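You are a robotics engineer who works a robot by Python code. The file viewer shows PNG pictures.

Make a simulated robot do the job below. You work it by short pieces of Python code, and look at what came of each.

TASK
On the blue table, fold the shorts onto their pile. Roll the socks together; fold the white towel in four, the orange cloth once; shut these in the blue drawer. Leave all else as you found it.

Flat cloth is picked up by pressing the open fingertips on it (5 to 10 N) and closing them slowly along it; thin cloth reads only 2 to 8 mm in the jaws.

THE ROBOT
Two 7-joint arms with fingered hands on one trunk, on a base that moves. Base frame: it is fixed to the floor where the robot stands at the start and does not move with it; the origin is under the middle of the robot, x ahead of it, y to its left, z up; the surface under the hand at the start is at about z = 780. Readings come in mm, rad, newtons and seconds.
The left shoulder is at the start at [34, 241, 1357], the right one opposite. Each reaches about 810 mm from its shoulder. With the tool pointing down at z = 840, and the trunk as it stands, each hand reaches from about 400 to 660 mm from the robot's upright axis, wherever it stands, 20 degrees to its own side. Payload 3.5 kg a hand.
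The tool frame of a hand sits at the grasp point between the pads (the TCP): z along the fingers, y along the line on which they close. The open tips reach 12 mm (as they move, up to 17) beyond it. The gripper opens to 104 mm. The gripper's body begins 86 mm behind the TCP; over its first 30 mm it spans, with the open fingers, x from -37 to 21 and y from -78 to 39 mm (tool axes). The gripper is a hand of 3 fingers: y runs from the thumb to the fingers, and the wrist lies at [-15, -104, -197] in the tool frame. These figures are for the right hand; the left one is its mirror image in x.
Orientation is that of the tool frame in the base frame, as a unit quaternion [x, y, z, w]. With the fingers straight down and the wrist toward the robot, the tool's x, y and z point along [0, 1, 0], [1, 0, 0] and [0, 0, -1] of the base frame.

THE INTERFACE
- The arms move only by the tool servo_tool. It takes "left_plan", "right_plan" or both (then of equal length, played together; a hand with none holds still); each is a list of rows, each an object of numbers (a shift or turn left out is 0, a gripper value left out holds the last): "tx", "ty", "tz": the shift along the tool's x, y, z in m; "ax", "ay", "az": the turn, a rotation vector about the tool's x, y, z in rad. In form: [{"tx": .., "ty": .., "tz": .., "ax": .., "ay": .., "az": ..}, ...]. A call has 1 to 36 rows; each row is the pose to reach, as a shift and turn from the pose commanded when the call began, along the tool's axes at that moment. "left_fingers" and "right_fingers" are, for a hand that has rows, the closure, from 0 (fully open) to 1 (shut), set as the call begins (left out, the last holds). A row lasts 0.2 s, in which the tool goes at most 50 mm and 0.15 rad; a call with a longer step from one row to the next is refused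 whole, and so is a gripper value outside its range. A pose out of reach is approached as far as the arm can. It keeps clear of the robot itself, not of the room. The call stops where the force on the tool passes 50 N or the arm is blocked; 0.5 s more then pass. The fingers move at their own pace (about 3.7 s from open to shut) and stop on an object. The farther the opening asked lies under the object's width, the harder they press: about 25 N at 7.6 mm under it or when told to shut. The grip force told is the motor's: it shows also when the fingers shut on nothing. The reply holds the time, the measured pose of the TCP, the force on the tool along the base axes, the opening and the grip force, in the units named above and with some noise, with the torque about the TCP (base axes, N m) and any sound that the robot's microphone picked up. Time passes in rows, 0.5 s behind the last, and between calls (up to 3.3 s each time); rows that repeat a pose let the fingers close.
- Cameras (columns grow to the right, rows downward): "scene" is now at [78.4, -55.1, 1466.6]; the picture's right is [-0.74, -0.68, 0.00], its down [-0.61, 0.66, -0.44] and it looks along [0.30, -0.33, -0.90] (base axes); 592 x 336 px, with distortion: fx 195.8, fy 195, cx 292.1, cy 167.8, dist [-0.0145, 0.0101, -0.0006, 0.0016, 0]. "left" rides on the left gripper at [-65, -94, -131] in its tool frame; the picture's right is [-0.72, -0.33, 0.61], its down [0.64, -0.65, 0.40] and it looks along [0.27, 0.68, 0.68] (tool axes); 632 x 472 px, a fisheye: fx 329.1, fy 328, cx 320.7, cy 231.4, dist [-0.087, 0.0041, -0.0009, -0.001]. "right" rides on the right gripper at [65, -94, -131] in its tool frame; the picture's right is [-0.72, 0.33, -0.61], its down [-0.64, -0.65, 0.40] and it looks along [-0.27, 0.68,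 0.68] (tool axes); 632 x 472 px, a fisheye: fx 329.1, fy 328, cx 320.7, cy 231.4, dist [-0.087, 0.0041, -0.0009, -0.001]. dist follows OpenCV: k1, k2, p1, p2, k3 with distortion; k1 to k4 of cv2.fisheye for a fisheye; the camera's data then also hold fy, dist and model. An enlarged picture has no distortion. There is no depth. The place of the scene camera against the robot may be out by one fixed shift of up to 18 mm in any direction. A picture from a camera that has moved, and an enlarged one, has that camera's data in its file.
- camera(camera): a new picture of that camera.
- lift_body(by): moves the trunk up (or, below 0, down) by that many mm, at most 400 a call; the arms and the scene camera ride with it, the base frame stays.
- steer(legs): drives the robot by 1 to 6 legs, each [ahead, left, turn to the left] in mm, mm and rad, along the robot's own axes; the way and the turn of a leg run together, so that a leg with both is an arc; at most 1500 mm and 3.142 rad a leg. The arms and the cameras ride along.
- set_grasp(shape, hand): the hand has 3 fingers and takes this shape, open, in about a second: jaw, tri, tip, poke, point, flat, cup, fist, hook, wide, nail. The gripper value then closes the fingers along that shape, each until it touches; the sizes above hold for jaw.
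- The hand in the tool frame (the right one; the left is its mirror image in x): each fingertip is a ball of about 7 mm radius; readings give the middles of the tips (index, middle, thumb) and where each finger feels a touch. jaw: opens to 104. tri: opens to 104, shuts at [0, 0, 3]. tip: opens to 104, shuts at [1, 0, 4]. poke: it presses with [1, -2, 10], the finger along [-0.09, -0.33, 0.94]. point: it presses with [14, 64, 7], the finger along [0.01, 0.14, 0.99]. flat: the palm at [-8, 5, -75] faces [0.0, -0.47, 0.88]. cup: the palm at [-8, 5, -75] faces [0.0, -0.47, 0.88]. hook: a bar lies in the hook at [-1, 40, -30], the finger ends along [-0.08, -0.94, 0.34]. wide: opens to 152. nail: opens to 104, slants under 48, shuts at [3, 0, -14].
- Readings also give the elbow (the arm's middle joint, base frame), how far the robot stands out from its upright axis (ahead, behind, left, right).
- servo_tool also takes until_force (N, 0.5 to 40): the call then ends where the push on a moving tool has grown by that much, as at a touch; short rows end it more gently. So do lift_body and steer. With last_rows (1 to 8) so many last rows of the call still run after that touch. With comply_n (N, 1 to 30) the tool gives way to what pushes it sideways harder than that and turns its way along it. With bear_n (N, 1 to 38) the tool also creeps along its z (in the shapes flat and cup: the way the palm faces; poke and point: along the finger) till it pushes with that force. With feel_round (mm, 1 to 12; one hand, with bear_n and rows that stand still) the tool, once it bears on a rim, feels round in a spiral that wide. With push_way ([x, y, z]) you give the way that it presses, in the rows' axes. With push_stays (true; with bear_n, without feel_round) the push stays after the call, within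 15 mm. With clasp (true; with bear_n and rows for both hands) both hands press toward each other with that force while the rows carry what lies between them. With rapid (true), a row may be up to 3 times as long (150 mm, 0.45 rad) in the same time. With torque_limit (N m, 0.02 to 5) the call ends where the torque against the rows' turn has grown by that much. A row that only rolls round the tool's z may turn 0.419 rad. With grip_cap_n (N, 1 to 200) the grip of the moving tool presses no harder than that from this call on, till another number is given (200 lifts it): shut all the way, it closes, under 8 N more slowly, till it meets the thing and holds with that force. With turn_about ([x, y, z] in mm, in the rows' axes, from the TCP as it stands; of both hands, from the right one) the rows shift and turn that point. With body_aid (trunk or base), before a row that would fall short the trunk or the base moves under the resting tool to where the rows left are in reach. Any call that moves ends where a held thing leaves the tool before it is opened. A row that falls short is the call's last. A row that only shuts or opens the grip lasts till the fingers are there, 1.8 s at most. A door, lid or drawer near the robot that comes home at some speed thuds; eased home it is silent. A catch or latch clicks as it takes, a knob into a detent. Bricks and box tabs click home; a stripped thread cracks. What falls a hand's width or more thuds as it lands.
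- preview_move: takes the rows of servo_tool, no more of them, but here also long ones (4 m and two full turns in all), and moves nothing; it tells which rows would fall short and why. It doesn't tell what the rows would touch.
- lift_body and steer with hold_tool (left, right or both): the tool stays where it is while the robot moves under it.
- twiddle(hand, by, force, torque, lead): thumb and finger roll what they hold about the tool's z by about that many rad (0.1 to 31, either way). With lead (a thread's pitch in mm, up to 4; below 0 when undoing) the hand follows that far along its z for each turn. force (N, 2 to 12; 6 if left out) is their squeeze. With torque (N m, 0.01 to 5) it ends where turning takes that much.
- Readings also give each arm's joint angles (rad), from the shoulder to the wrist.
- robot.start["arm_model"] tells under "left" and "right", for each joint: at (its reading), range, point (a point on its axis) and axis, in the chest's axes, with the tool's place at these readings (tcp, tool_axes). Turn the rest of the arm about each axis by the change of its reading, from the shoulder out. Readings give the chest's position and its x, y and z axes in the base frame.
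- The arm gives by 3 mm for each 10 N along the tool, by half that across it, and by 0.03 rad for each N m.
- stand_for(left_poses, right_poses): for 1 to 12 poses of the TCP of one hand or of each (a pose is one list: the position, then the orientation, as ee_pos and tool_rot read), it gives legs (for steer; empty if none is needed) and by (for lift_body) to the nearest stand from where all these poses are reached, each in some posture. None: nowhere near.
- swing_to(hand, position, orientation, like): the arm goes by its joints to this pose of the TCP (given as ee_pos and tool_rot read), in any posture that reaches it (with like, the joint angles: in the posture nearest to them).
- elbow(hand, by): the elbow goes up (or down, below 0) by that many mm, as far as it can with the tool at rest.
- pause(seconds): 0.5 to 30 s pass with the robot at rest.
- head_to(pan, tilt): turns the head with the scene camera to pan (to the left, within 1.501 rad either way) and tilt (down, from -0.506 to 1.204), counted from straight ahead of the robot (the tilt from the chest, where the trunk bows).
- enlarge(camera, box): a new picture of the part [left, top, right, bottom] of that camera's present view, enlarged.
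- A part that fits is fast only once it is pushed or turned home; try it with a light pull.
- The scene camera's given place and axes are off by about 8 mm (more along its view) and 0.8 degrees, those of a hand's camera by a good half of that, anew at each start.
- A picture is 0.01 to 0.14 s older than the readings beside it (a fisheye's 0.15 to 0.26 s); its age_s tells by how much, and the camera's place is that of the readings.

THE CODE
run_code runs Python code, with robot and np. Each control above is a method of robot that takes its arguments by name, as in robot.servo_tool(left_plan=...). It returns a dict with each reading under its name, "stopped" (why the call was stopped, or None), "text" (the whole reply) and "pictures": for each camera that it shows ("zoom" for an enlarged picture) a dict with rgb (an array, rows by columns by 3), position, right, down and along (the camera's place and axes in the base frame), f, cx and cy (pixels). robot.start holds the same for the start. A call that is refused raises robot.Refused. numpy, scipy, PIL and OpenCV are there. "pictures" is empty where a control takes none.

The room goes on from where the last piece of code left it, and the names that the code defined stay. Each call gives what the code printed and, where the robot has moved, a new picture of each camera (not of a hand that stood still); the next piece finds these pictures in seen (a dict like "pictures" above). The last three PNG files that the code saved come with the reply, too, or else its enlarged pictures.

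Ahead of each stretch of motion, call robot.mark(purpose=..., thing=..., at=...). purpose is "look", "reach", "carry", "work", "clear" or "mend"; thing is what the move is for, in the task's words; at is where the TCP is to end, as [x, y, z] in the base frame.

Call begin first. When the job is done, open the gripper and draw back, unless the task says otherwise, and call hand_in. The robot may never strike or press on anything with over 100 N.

Request:
begin()

```text
The code runs in /workdir/runs/start0.
time: 0.0
left_ee_pos: [278.3, -55.7, 852.0]
left_tool_rot: [0.707, 0.707, 0.0, 0.0]
left_force: [0.0, 0.0, 0.0]
left_ft_torque: [0.0, 0.0, 0.0]
left_finger_gap: 103.7
left_grip_force: 0.1
left_shape: jaw
left_fingertips: [[-6.2, 57.5, 3.0], [11.1, 58.8, 3.9], [-0.2, -58.9, 1.6]]
left_joint angles: [0.059, -0.01, -1.122, 1.634, -0.571, -1.374, 1.159]
left_elbow: [53.0, 212.0, 1056.0]
right_ee_pos: [303.7, -373.0, 877.0]
right_tool_rot: [0.706, 0.708, -0.001, 0.001]
right_force: [0.0, 0.0, 0.0]
right_ft_torque: [0.0, 0.0, 0.0]
right_finger_gap: 103.7
right_grip_force: 0.1
right_shape: jaw
right_fingertips: [[6.0, 58.1, 3.1], [-10.3, 58.9, 3.8], [0.5, -58.6, 1.9]]
right_joint angles: [-0.534, 0.714, 0.051, 2.014, 0.407, -0.761, 0.363]
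right_elbow: [-65.1, -439.0, 1150.0]
trunk travel left (down, up): [-452.0, 303.0]
robot x, y, heading: [3.2, 3.9, 0.0]
stands out: [380.0, 240.0, 300.0, 510.0]
chest position: [13.8, -0.0, 1357.4]
chest axes: [[0.9993, 0.0, -0.0384], [0.0, 1.0, 0.0], [0.0384, 0.0, 0.9993]]
head pan, tilt: [-0.829, 1.114]
at 0 s; pictures: scene, right, left
```

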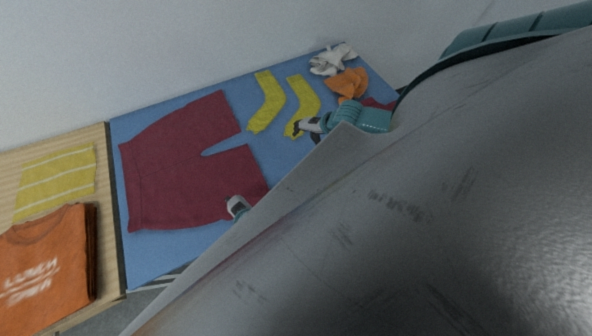

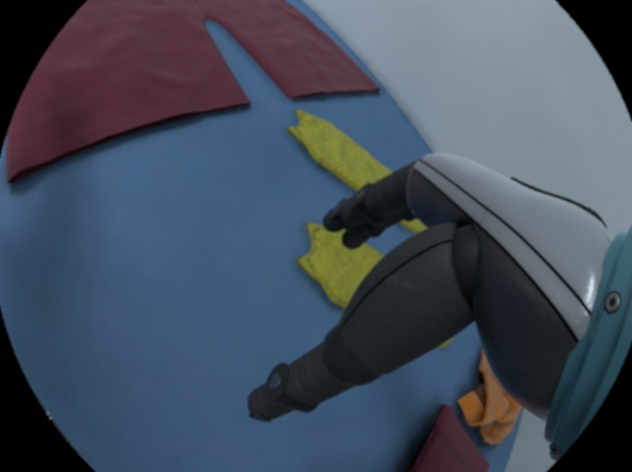

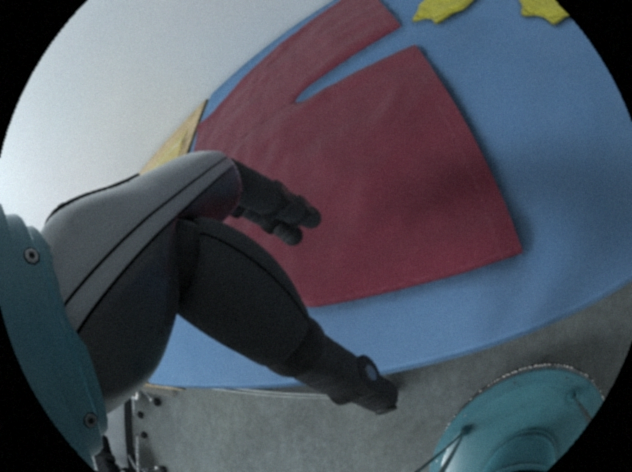

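```python
import numpy as np, cv2, json
from PIL import Image
s=robot.start
for k,v in s.items():
    if k not in('pictures','text'): print(k, v)
for k,v in s['pictures'].items():
    print(k,{a:(b if a!='rgb' else b.shape) for a,b in v.items()})
r=robot.enlarge(camera='scene',box=[90,20,410,300])
print({a:(b if a!='rgb' else b.shape) for a,b in r['pictures']['zoom'].items()})
r=robot.enlarge(camera='scene',box=[270,30,410,140])
```

```text
stopped None
time 0.0
left_ee_pos [278.3, -55.7, 852.0]
left_tool_rot [0.707, 0.707, 0.0, 0.0]
left_force [0.0, 0.0, 0.0]
left_ft_torque [0.0, 0.0, 0.0]
left_finger_gap 103.7
left_grip_force 0.1
left_shape jaw
left_fingertips [[-6.2, 57.5, 3.0], [11.1, 58.8, 3.9], [-0.2, -58.9, 1.6]]
left_joint angles [0.059, -0.01, -1.122, 1.634, -0.571, -1.374, 1.159]
left_elbow [53.0, 212.0, 1056.0]
right_ee_pos [303.7, -373.0, 877.0]
right_tool_rot [0.706, 0.708, -0.001, 0.001]
right_force [0.0, 0.0, 0.0]
right_ft_torque [0.0, 0.0, 0.0]
right_finger_gap 103.7
right_grip_force 0.1
right_shape jaw
right_fingertips [[6.0, 58.1, 3.1], [-10.3, 58.9, 3.8], [0.5, -58.6, 1.9]]
right_joint angles [-0.534, 0.714, 0.051, 2.014, 0.407, -0.761, 0.363]
right_elbow [-65.1, -439.0, 1150.0]
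trunk travel left (down, up) [-452.0, 303.0]
robot x, y, heading [3.2, 3.9, 0.0]
stands out [380.0, 240.0, 300.0, 510.0]
chest position [13.8, -0.0, 1357.4]
chest axes [[0.9993, 0.0, -0.0384], [0.0, 1.0, 0.0], [0.0384, 0.0, 0.9993]]
head pan, tilt [-0.829, 1.114]
arm_model {'left': {'at': [0.05934, -0.01012, -1.12225, 1.63293, -0.57125, -1.37392, 1.15925], 'range': [[-1.15192, 2.96706], [-0.40143, 2.56563], [-2.56563, 2.56563], [0.03491, 2.51327], [-2.86234, 2.86234], [-2.00713, 2.00713], [-3.00197, 3.00197]], 'point': [[20.0, 173.5, 0.0], [20.0, 240.5, 0.0], [25.4, 239.6, -90.3], [50.3, 211.6, -300.1], [90.9, 129.6, -320.0], [171.8, -40.5, -301.7], [206.6, -40.5, -344.3]], 'axis': [[0.0, -1.0, 0.0], [0.9982, 0.0, 0.0592], [-0.0592, 0.01, 0.9982], [-0.8998, -0.4336, -0.049], [-0.4278, 0.8987, -0.0967], [-0.7105, -0.4004, -0.5787], [-0.6316, 0.0003, 0.7753]], 'slides': [False, False, False, False, False, False, False], 'tcp': [283.7, -55.7, -494.8], 'tool_axes': [[-0.0001, 1.0, -0.0005], [0.9993, 0.0001, 0.0379], [0.0379, -0.0005, -0.9993]]}, 'right': {'at': [-0.53425, 0.71401, 0.05009, 2.01481, 0.40579, -0.76131, 0.36285], 'range': [[-1.15192, 2.96706], [-0.40143, 2.56563], [-2.56563, 2.56563], [0.03491, 2.51327], [-2.86234, 2.86234], [-2.00713, 2.00713], [-3.00197, 3.00197]], 'point': [[20.0, -173.5, 0.0], [20.0, -240.5, 0.0], [-14.8, -299.8, -58.8], [-70.9, -439.1, -210.0], [15.2, -434.6, -246.5], [196.3, -387.8, -275.7], [231.0, -387.8, -318.4]], 'axis': [[0.0, -1.0, 0.0], [-0.8606, 0.0, 0.5092], [-0.3848, -0.6549, -0.6504], [0.29, -0.7547, 0.5884], [0.9566, 0.2472, -0.1544], [0.2779, -0.9333, 0.2273], [0.6318, -0.0007, -0.7751]], 'slides': [False, False, False, False, False, False, False], 'tcp': [308.1, -373.0, -468.9], 'tool_axes': [[-0.003, 1.0, -0.0033], [0.9993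, 0.0031, 0.0381], [0.0381, -0.0032, -0.9993]]}}
scene {'position': array([  78.4,  -55.1, 1466.6]), 'right': array([-0.7373, -0.6755,  0.    ]), 'down': array([-0.606 ,  0.6614, -0.4419]), 'along': array([ 0.2985, -0.3258, -0.8971]), 'f': 195.8, 'cx': 292.1, 'cy': 167.8, 'fy': 195.0, 'dist': array([-0.0145,  0.0101, -0.0006,  0.0016,  0.    ]), 'model': 'radial', 'age_s': 0.048, 'rgb': (336, 592, 3)}
right {'position': array([ 210.3, -309.1, 1007.6]), 'right': array([ 0.3296, -0.7164,  0.615 ]), 'down': array([-0.65  , -0.6446, -0.4026]), 'along': array([ 0.6848, -0.267 , -0.678 ]), 'f': 329.1, 'cx': 320.7, 'cy': 231.4, 'fy': 328.0, 'dist': array([-0.087 ,  0.0041, -0.0009, -0.001 ]), 'model': 'fisheye', 'age_s': 0.198, 'rgb': (472, 632, 3)}
left {'position': array([ 185.1, -120.3,  983.2]), 'right': array([-0.3255, -0.7196, -0.6134]), 'down': array([-0.6539,  0.6399, -0.4037]), 'along': array([ 0.683 ,  0.2697, -0.6788]), 'f': 329.1, 'cx': 320.7, 'cy': 231.4, 'fy': 328.0, 'dist': array([-0.087 ,  0.0041, -0.0009, -0.001 ]), 'model': 'fisheye', 'age_s': 0.224, 'rgb': (472, 632, 3)}
{'position': array([  78.4,  -55.1, 1466.6]), 'right': array([-0.7373, -0.6755,  0.    ]), 'down': array([-0.606 ,  0.6614, -0.4419]), 'along': array([ 0.2985, -0.3258, -0.8971]), 'f': 231.7, 'cx': 346.7, 'cy': 176.3, 'age_s': 0.048, 'rgb': (335, 592, 3)}
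at 0 s; pictures: 002_zoom.png, 003_zoom.png
```

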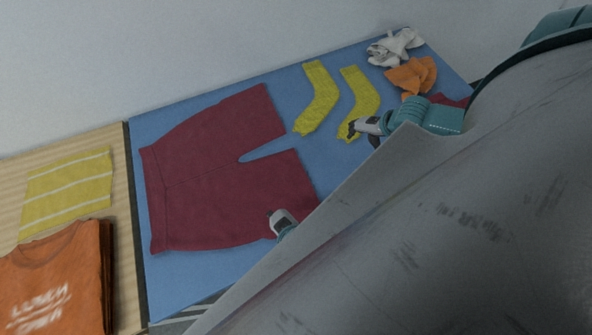

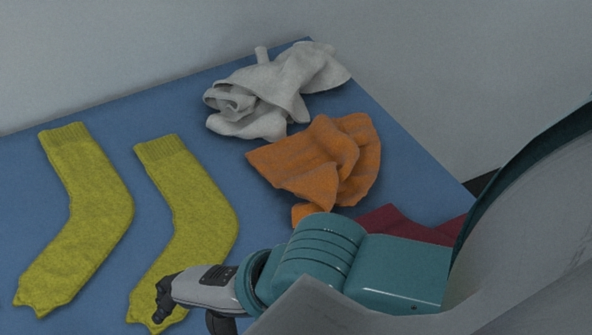

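```python
from scipy.spatial.transform import Rotation as Rot
import os
def undist(p,uv):
    uv=np.atleast_2d(np.array(uv,float))
    K=np.array([[p['f'],0,p['cx']],[0,p.get('fy',p['f']),p['cy']],[0,0,1]])
    m=p.get('model')
    if m=='fisheye':
        n=cv2.fisheye.undistortPoints(uv.reshape(-1,1,2),K,np.array(p['dist'][:4])).reshape(-1,2)
    elif m=='radial':
        n=cv2.undistortPoints(uv.reshape(-1,1,2),K,np.array(p['dist'])).reshape(-1,2)
    else:
        n=np.stack([(uv[:,0]-p['cx'])/p['f'],(uv[:,1]-p['cy'])/p.get('fy',p['f'])],1)
    return n
def rays(p,uv):
    n=undist(p,uv)
    d=n[:,:1]*p['right']+n[:,1:2]*p['down']+p['along']
    return d/np.linalg.norm(d,axis=1,keepdims=True)
def bp(p,uv,z=780):
    d=rays(p,uv); t=(z-p['position'][2])/d[:,2]
    return p['position']+d*t[:,None]
def proj(p,X):
    X=np.atleast_2d(np.array(X,float))-p['position']
    c=np.stack([X@p['right'],X@p['down'],X@p['along']],1)
    m=p.get('model'); fy=p.get('fy',p['f'])
    if m=='fisheye':
        r=np.hypot(c[:,0],c[:,1])+1e-9; th=np.arctan2(r,c[:,2]); k=p['dist']
        thd=th*(1+k[0]*th**2+k[1]*th**4+k[2]*th**6+k[3]*th**8)
        x=c[:,0]/r*thd; y=c[:,1]/r*thd
        bad=th>1.35
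    else:
        bad=c[:,2]<=1
        cz=np.where(bad,1,c[:,2])
        x=c[:,0]/cz; y=c[:,1]/cz
        if m=='radial':
            k1,k2,p1,p2,k3=p['dist']; r2=x*x+y*y; f=1+k1*r2+k2*r2**2+k3*r2**3
            x,y=x*f+2*p1*x*y+p2*(r2+2*x*x), y*f+p1*(r2+2*y*y)+2*p2*x*y
    u=np.stack([x*p['f']+p['cx'],y*fy+p['cy']],1); u[bad]=-1e4
    return u
def ortho(p,x0,x1,y0,y1,z=780,s=1.0,grid=100,name=None):
    # top view: up = +x, left = +y
    xs=np.arange(x1,x0,-1/s); ys=np.arange(y1,y0,-1/s)
    Y,X=np.meshgrid(ys,xs)
    u=proj(p,np.stack([X.ravel(),Y.ravel(),np.full(X.size,z)],1)).astype(np.float32)
    im=cv2.remap(np.ascontiguousarray(p['rgb']),u[:,0].reshape(X.shape),u[:,1].reshape(X.shape),cv2.INTER_CUBIC)
    if grid:
        ov=im.copy()
        for x in range(int(np.ceil(x0/grid))*grid,int(x1)+1,grid):
            r=int(round((x1-x)*s)); cv2.line(ov,(0,r),(im.shape[1],r),(255,255,255),1)
        for y in range(int(np.ceil(y0/grid))*grid,int(y1)+1,grid):
            c=int(round((y1-y)*s)); cv2.line(ov,(c,0),(c,im.shape[0]),(255,255,255),1)
        im=cv2.addWeighted(im,0.75,ov,0.25,0)
        for x in range(int(np.ceil(x0/grid))*grid,int(x1)+1,grid):
            r=int(round((x1-x)*s)); cv2.putText(im,str(x),(2,r-2),cv2.FONT_HERSHEY_SIMPLEX,0.4,(255,255,255),1,cv2.LINE_AA)
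        for y in range(int(np.ceil(y0/grid))*grid,int(y1)+1,grid):
            c=int(round((y1-y)*s)); cv2.putText(im,str(y),(c+2,12),cv2.FONT_HERSHEY_SIMPLEX,0.4,(255,255,255),1,cv2.LINE_AA)
    if name: Image.fromarray(im).save(name)
    return im
def save(im,name): Image.fromarray(np.ascontiguousarray(im)).save(name)
def show(r,keys=('stopped','time','left_ee_pos','left_tool_rot','left_force','left_finger_gap','left_grip_force','right_ee_pos','right_tool_rot','right_force','right_finger_gap','right_grip_force','robot x, y, heading')):
    print({k:r[k] for k in keys if k in r})
S0=robot.start['pictures']
ortho(S0['scene'],100,900,-1100,700,s=0.7,name='o0.png')
robot.mark(purpose='look',thing='the blue table',at=[278,-56,852])
r=robot.head_to(pan=-0.25,tilt=0.95)
print(r['text'])
```

```text
time: 1.4
left_ee_pos: [278.3, -55.7, 852.0]
left_tool_rot: [0.707, 0.707, 0.0, 0.0]
left_force: [0.1, 0.0, 0.2]
left_ft_torque: [0.0, 0.03, 0.0]
left_finger_gap: 103.7
left_grip_force: 0.0
left_shape: jaw
left_fingertips: [[-6.2, 57.5, 3.0], [11.1, 58.8, 3.9], [-0.2, -58.9, 1.6]]
left_joint angles: [0.059, -0.01, -1.122, 1.634, -0.571, -1.374, 1.159]
left_elbow: [53.0, 212.0, 1056.0]
right_ee_pos: [303.7, -373.0, 877.0]
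right_tool_rot: [0.706, 0.708, -0.001, 0.001]
right_force: [0.0, 0.0, 0.1]
right_ft_torque: [0.0, 0.01, 0.0]
right_finger_gap: 103.7
right_grip_force: 0.1
right_shape: jaw
right_fingertips: [[6.0, 58.1, 3.1], [-10.3, 58.9, 3.8], [0.5, -58.6, 1.9]]
right_joint angles: [-0.534, 0.714, 0.051, 2.014, 0.407, -0.761, 0.363]
right_elbow: [-65.1, -439.0, 1150.0]
trunk travel left (down, up): [-452.0, 303.0]
robot x, y, heading: [3.2, 3.9, 0.0]
stands out: [380.0, 240.0, 300.0, 510.0]
chest position: [13.8, -0.0, 1357.4]
chest axes: [[0.9993, 0.0, -0.0384], [0.0, 1.0, 0.0], [0.0384, 0.0, 0.9993]]
head pan, tilt: [-0.25, 0.951]
at 1 s; pictures: scene, o0.png
```

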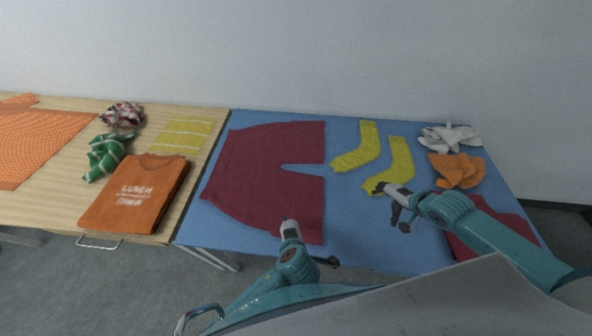

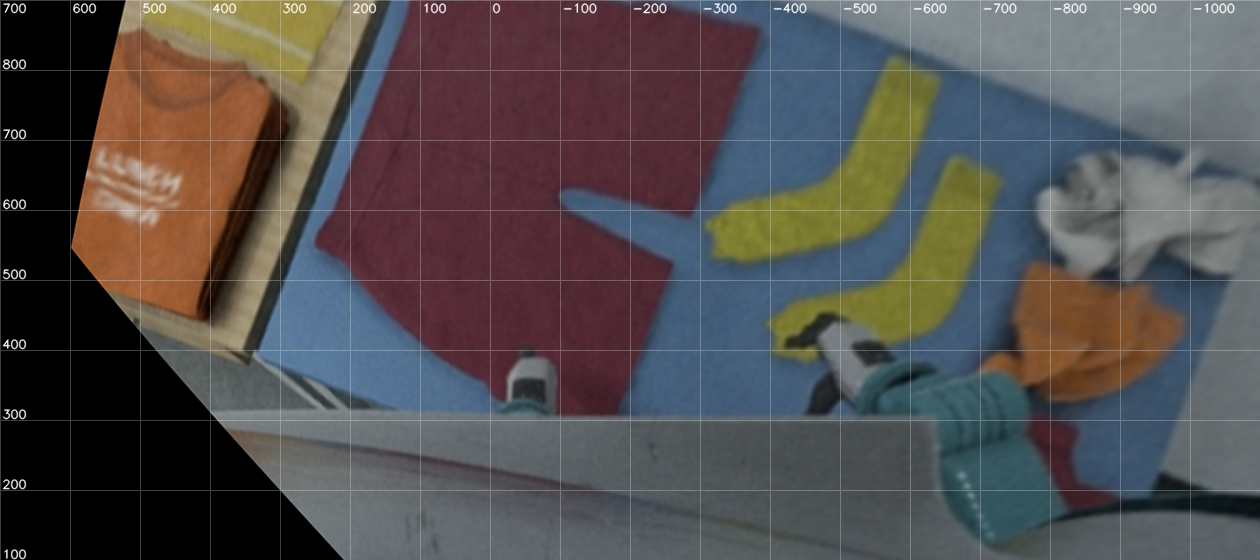

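```python
P1=seen['scene']
print({a:b for a,b in P1.items() if a!='rgb'})
def zoom(box,cam='scene'):
    return robot.enlarge(camera=cam,box=[int(b) for b in box])['pictures']['zoom']
Z1=zoom([160,95,400,290]); Z2=zoom([400,100,592,290]); Z3=zoom([0,80,260,300])
ortho(P1,-200,1200,-1300,900,s=0.6,name='o1.png')
save(cv2.resize(Z1['rgb'],None,fx=2,fy=2,interpolation=cv2.INTER_CUBIC),'z1.png')
save(cv2.resize(Z2['rgb'],None,fx=2,fy=2,interpolation=cv2.INTER_CUBIC),'z2.png')
```

```text
{'position': array([ 114.3,  -22. , 1479.9]), 'right': array([-0.2462, -0.9692,  0.    ]), 'down': array([-0.7889,  0.2004, -0.5809]), 'along': array([ 0.563, -0.143, -0.814]), 'f': 195.8, 'cx': 292.1, 'cy': 167.8, 'fy': 195.0, 'dist': array([-0.0145,  0.0101, -0.0006,  0.0016,  0.    ]), 'model': 'radial', 'age_s': 0.044}
at 1 s; pictures: o1.png, z1.png, z2.png
```

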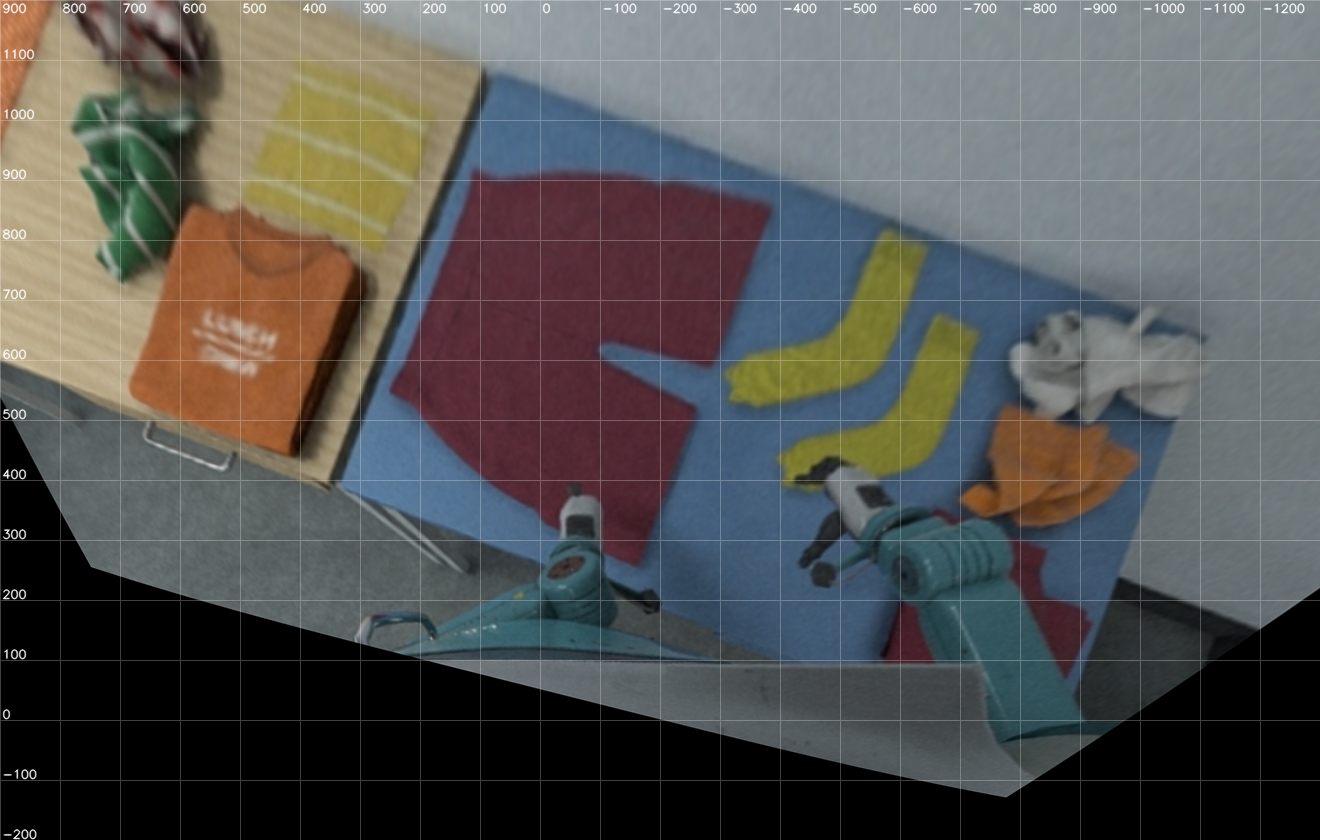

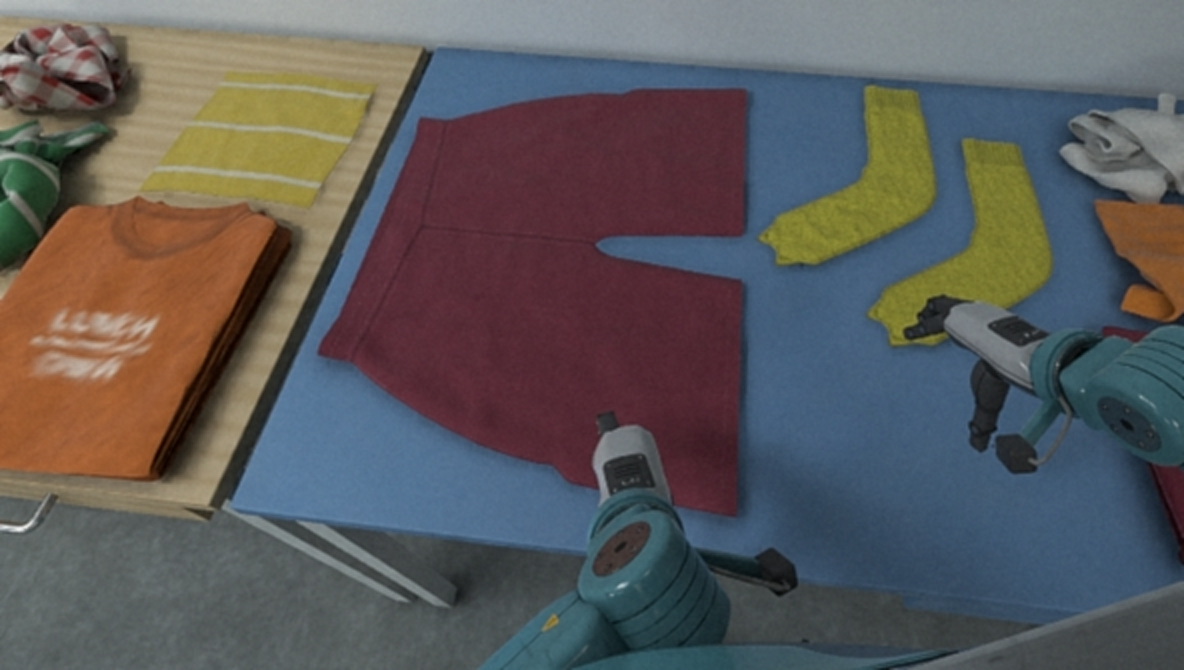

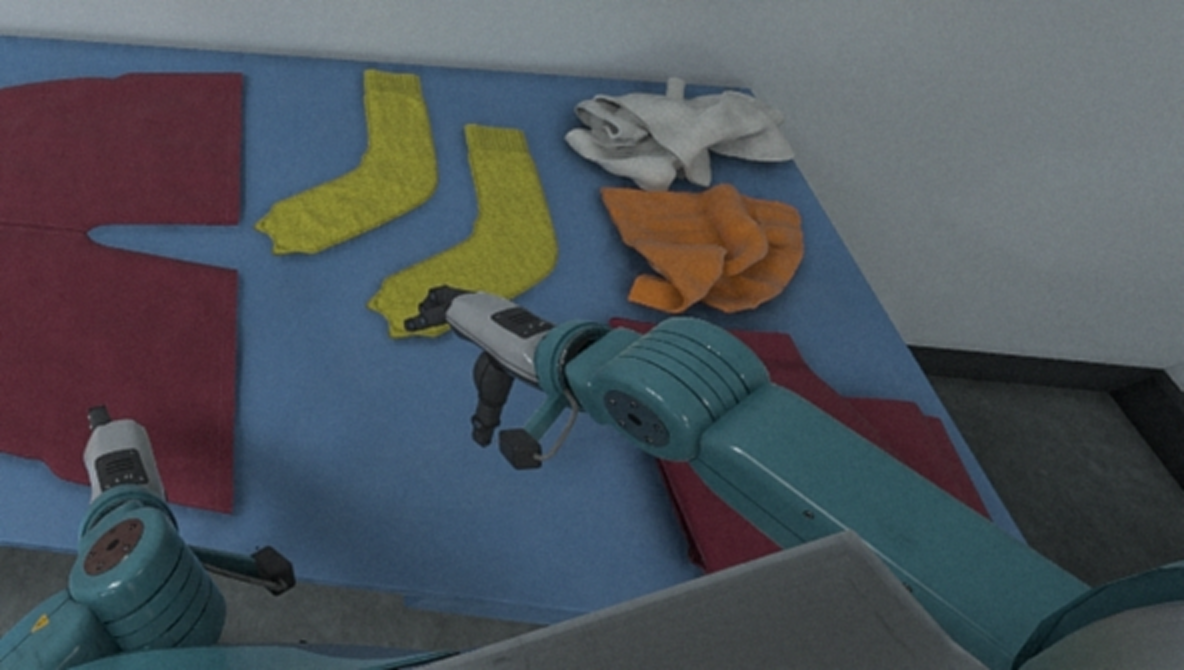

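```python
def bz(Z,pts,z=780,k=2): return bp(Z,(np.array(pts,float)+0.5)/k-0.5,z).round(0)
print('table corners',bz(Z1,[[233,508],[436,47],[900,592],[580,553]]), bz(Z2,[[750,88],[1025,540]]))
print('shorts',bz(Z1,[[319,352],[419,118],[747,90],[745,236],[596,245],[741,280],[737,516],[555,466],[630,92]]))
print('pile',bz(Z2,[[610,320],[788,333],[843,395],[915,402],[990,515],[700,570]],z=795))
save(cv2.resize(Z3['rgb'],None,fx=2,fy=2,interpolation=cv2.INTER_CUBIC),'z3.png')
ZL=zoom([100,250,632,472],'left'); save(cv2.resize(ZL['rgb'],None,fx=2,fy=2,interpolation=cv2.INTER_CUBIC),'zl.png')
ZR=zoom([330,300,560,472],'right'); save(cv2.resize(ZR['rgb'],None,fx=2,fy=2,interpolation=cv2.INTER_CUBIC),'zr.png')
```

```text
table corners [[ 387.  329.  780.]
 [1079.   73.  780.]
 [ 151. -290.  780.]
 [ 259.   -3.  780.]] [[  637. -1112.   780.]
 [   44.  -889.   780.]]
shorts [[ 547.  249.  780.]
 [ 915.  111.  780.]
 [ 853. -390.  780.]
 [ 584. -290.  780.]
 [ 618.  -97.  780.]
 [ 521. -262.  780.]
 [ 254. -163.  780.]
 [ 349.    6.  780.]
 [ 893. -211.  780.]]
pile [[ 343. -644.  795.]
 [ 280. -826.  795.]
 [ 205. -825.  795.]
 [ 180. -892.  795.]
 [  71. -860.  795.]
 [  99. -557.  795.]]
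at 1 s; pictures: z3.png, zl.png, zr.png
```

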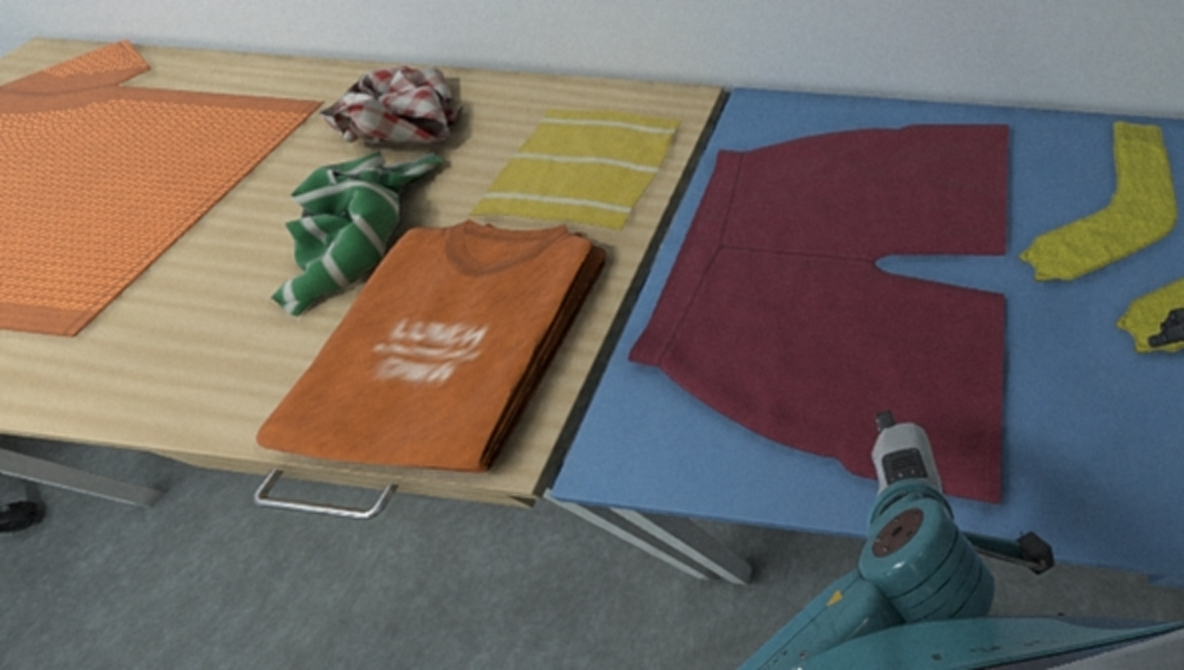

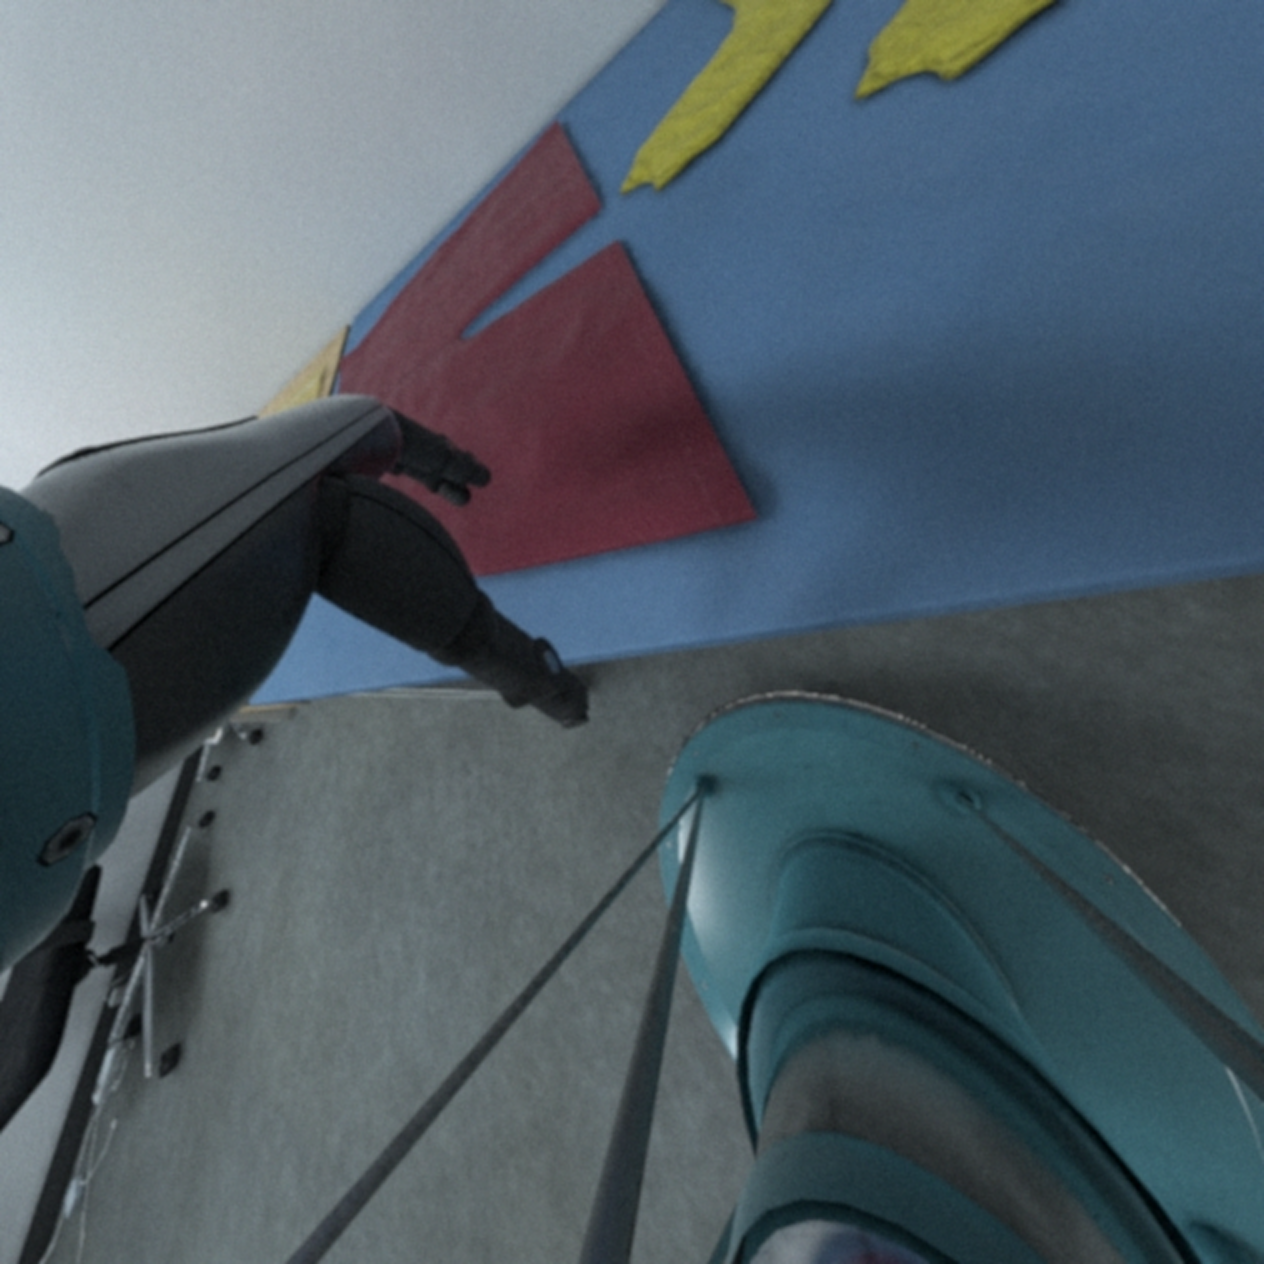

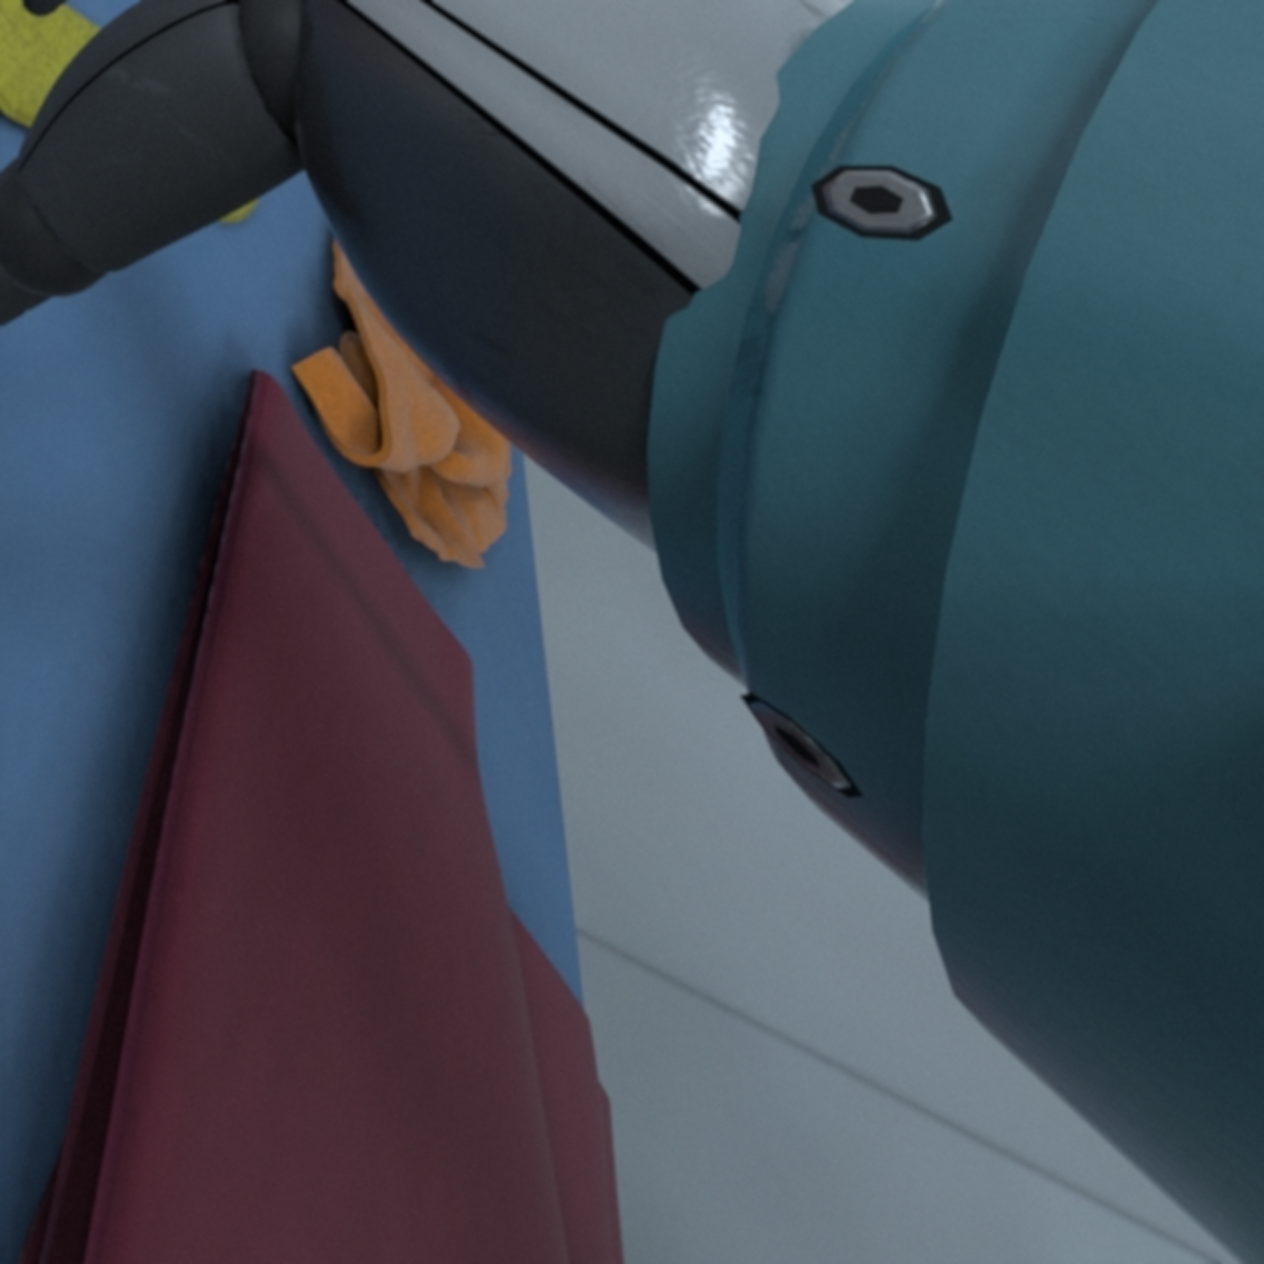

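```python
TH=-0.356
RT=np.array([[np.cos(TH),-np.sin(TH),0],[np.sin(TH),np.cos(TH),0],[0,0,1]])  # table axes in base
def T2B(p): return np.array(p,float)@RT.T
def B2T(p): return np.array(p,float)@RT
def camT(p):
    q=dict(p)
    for k in('position','right','down','along'): q[k]=B2T(p[k])
    return q
PL=camT(S0['left']); 
print(bp(camT(ZL),[[395,346],[330,400],[560,430],[450,360]],z=250))
ZL2=zoom([400,330,632,472],'left'); save(cv2.resize(ZL2['rgb'],None,fx=1.5,fy=1.5,interpolation=cv2.INTER_CUBIC),'zl.png')
# tool orientation helper (table frame): yaw = direction of tool y (thumb->fingers) ; lean = fingers tilt toward tool y
def Rtool(yaw=0,lean=0,roll=0):
    R0=np.array([[0,1,0],[1,0,0],[0,0,-1.]])
    return Rot.from_euler('z',yaw).as_matrix()@Rot.from_euler('y',-lean).as_matrix()@Rot.from_euler('x',roll).as_matrix()@R0
def poseB(pT,R):
    return list(map(float,T2B(pT)))+list(map(float,Rot.from_matrix(RT@R).as_quat()))
for X in (600,700,800,850,900,935):
  for lean in (0,0.3):
    r=robot.stand_for(left_poses=[poseB([X-110,400,785],Rtool(0,lean))],right_poses=[poseB([X,-40,785],Rtool(0,lean))])
    print(X,lean,r['text'])
```

```text
[[ 232.94662563  -25.47370354  250.        ]
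 [ 105.49407412  196.93429072  250.        ]
 [  78.07295758 -219.0390425   250.        ]
 [ 194.01840728 -123.50876398  250.        ]]
600 0 legs: []
by: -200.0
600 0.3 legs: []
by: -200.0
700 0 legs: []
by: -400.0
700 0.3 legs: []
by: -300.0
800 0 legs: [[150.0, 0.0, 0.0]]
by: -200.0
800 0.3 legs: [[150.0, 0.0, 0.0]]
by: -200.0
850 0 legs: [[150.0, 0.0, 0.0]]
by: -200.0
850 0.3 legs: [[150.0, 0.0, 0.0]]
by: -200.0
900 0 legs: None
by: None
900 0.3 legs: [[150.0, 0.0, 0.0]]
by: -200.0
935 0 legs: None
by: None
935 0.3 legs: None
by: None
at 1 s; pictures: scene, zl.png
```

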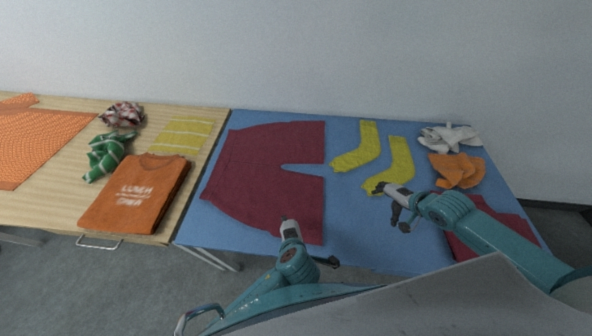

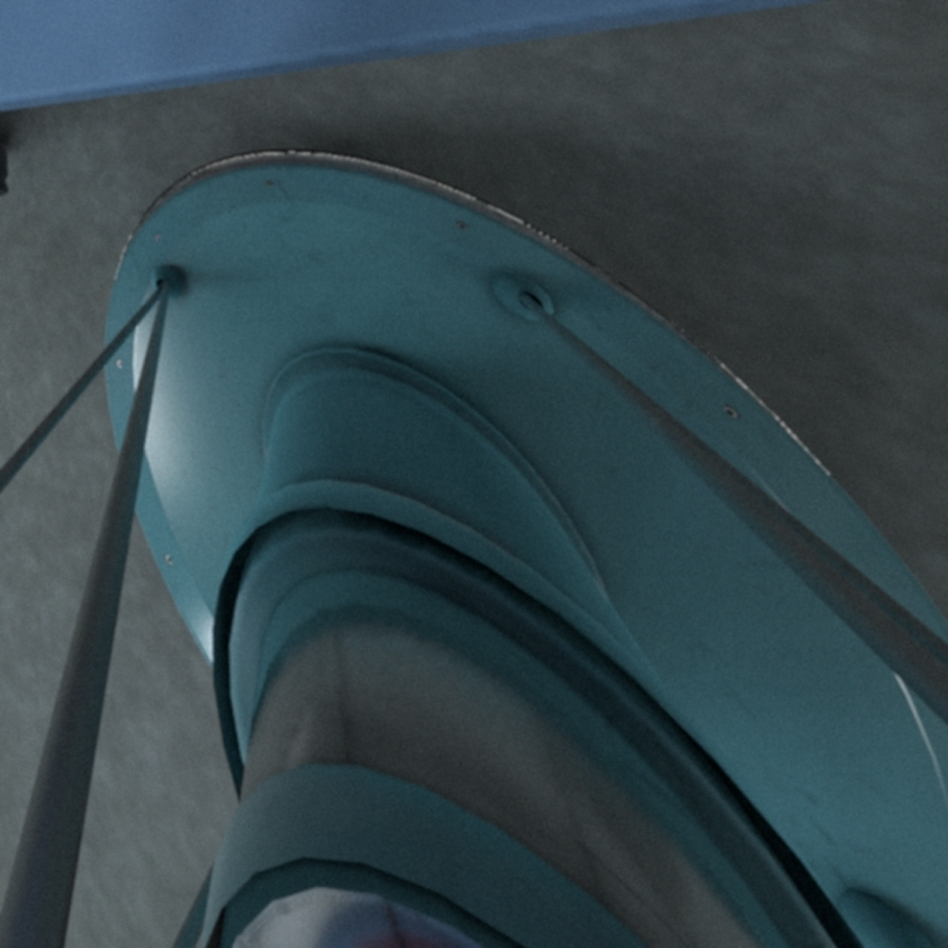

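```python
AM=robot.start['arm_model']
from scipy.optimize import least_squares
def fk_chest(side,q,full=False):
    m=AM[side]; R=np.eye(3); t=np.zeros(3); pts=[];axs=[]
    for i in range(7):
        a=np.array(m['axis'][i]); a=a/np.linalg.norm(a); p=np.array(m['point'][i])
        pts.append(R@p+t); axs.append(R@a)
        Ri=Rot.from_rotvec(a*(q[i]-m['at'][i])).as_matrix()
        t=R@(p-Ri@p)+t; R=R@Ri
    P=R@np.array(m['tcp'])+t; A=R@np.array(m['tool_axes']).T
    return (P,A,np.array(pts),np.array(axs)) if full else (P,A)
for sd in('left','right'):
    P,A,pts,axs=fk_chest(sd,[0,0,0,0,0,0,0],True)
    print(sd,P.round(1),'\n',A.round(3),'\n',pts.round(1),'\n',axs.round(3))
# reach queries in the base frame, robot's own heading
def pB(p,R): return list(map(float,p))+list(map(float,Rot.from_matrix(R).as_quat()))
for lean in (0,0.3,0.5):
  for x in (200,250,300,500,550,600,650,700,750,800,850,900):
    r=robot.stand_for(right_poses=[pB([x,-240,785],Rtool(0,lean))])
    print(lean,x,r['text'].replace('\n',' '))
```

```text
left [ -15.2  225.4 -800.4] 
 [[ 0.     0.799 -0.602]
 [ 1.    -0.    -0.   ]
 [-0.    -0.602 -0.799]] 
 [[  20.   173.5    0. ]
 [  20.   240.5    0. ]
 [  20.   240.5  -90.5]
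 [  48.7  240.5 -301.6]
 [  20.   240.5 -390.8]
 [  20.1  240.5 -580. ]
 [  20.1  240.6 -635. ]] 
 [[ 0. -1.  0.]
 [ 1.  0. -0.]
 [ 0. -0.  1.]
 [-0. -1. -0.]
 [-0. -0.  1.]
 [-0. -1. -0.]
 [ 0.  0.  1.]]
right [ -15.3 -225.5 -800.4] 
 [[-0.     0.799 -0.602]
 [ 1.    -0.    -0.   ]
 [-0.    -0.602 -0.799]] 
 [[  20.  -173.5    0. ]
 [  20.  -240.5    0. ]
 [  20.  -240.6  -90.5]
 [  48.7 -240.5 -301.6]
 [  20.  -240.6 -390.7]
 [  20.  -240.6 -580.1]
 [  20.  -240.5 -635.1]] 
 [[ 0. -1.  0.]
 [-1.  0.  0.]
 [-0. -0. -1.]
 [ 0. -1.  0.]
 [-0. -0. -1.]
 [-0. -1.  0.]
 [-0. -0. -1.]]
0 200 legs: [] by: 0.0
0 250 legs: [] by: 0.0
0 300 legs: [] by: 0.0
0 500 legs: [] by: -100.0
0 550 legs: [] by: -200.0
0 600 legs: [] by: -200.0
0 650 legs: [] by: -300.0
0 700 legs: [] by: -400.0
0 750 legs: [[150.0, 0.0, 0.0]] by: -200.0
0 800 legs: [[75.0, 0.0, 0.0], [0.0, 0.0, 0.262]] by: -300.0
0 850 legs: [[75.0, 0.0, 0.0], [0.0, 0.0, 0.524]] by: -300.0
0 900 legs: [[150.0, 0.0, 0.0], [0.0, 0.0, 0.524]] by: -200.0
0.3 200 legs: [] by: 0.0
0.3 250 legs: [] by: 0.0
0.3 300 legs: [] by: 0.0
0.3 500 legs: [] by: -100.0
0.3 550 legs: [] by: -100.0
0.3 600 legs: [] by: -200.0
0.3 650 legs: [] by: -200.0
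0.3 700 legs: [] by: -300.0
0.3 750 legs: [] by: -400.0
0.3 800 legs: [[150.0, 0.0, 0.0]] by: -200.0
0.3 850 legs: [[75.0, 0.0, 0.0], [0.0, 0.0, 0.262]] by: -300.0
0.3 900 legs: [[150.0, 0.0, 0.0], [0.0, 0.0, 0.524]] by: -200.0
0.5 200 legs: [] by: 0.0
0.5 250 legs: [] by: 0.0
0.5 300 legs: [] by: 0.0
0.5 500 legs: [] by: -100.0
0.5 550 legs: [] by: -100.0
0.5 600 legs: [] by: -200.0
0.5 650 legs: [] by: -200.0
0.5 700 legs: [] by: -300.0
0.5 750 legs: [] by: -300.0
0.5 800 legs: [] by: -400.0
0.5 850 legs: [[75.0, 0.0, 0.0], [0.0, 0.0, 0.262]] by: -300.0
0.5 900 legs: [[75.0, 0.0, 0.0], [0.0, 0.0, 0.524]] by: -300.0
at 1 s; pictures: scene
```

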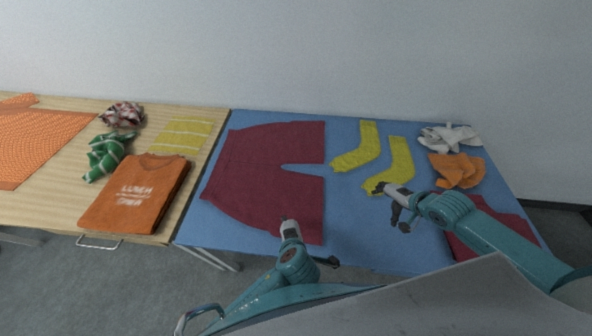

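```python
print(proj(S0['left'],[[0,0,800],[0,0,600],[0,0,400]]))
for i,b in enumerate(([300,380,632,472],[200,440,600,472])):
    Zx=zoom(b,'left'); print({a:v for a,v in Zx.items() if a!='rgb'})
    im=Zx['rgb'].copy()
    for z in range(300,1100,100):
        for rr,col in((0,(255,0,0)),(100,(0,255,0)),(150,(255,255,0))):
            a=np.linspace(0,2*np.pi,60)
            u=proj(Zx,np.stack([rr*np.cos(a),rr*np.sin(a),np.full(60,z)],1))
            if z in(600,800) or rr==0:
                for p in u:
                    if abs(p).max()<2000: cv2.circle(im,(int(p[0]),int(p[1])),2 if rr==0 else 1,col,-1)
    save(cv2.resize(im,None,fx=1.5,fy=1.5),f'b{i}.png')
ZP=zoom([430,190,560,280]); save(cv2.resize(ZP['rgb'],None,fx=2,fy=2),'zp.png')
```

```text
[[-10000.         -10000.        ]
 [   495.46235895    525.71871465]
 [   513.13076498    482.23569407]]
{'position': array([ 185.1, -120.4,  983.2]), 'right': array([-0.3255, -0.7196, -0.6134]), 'down': array([-0.6539,  0.6399, -0.4037]), 'along': array([ 0.683 ,  0.2697, -0.6788]), 'f': 283.6, 'cx': 23.7, 'cy': 23.7, 'age_s': 0.221}
{'position': array([ 185.1, -120.4,  983.2]), 'right': array([-0.3255, -0.7196, -0.6134]), 'down': array([-0.6539,  0.6399, -0.4037]), 'along': array([ 0.683 ,  0.2697, -0.6788]), 'f': 235.6, 'cx': 126.6, 'cy': 126.6, 'age_s': 0.221}
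at 1 s; pictures: b0.png, b1.png, zp.png
```

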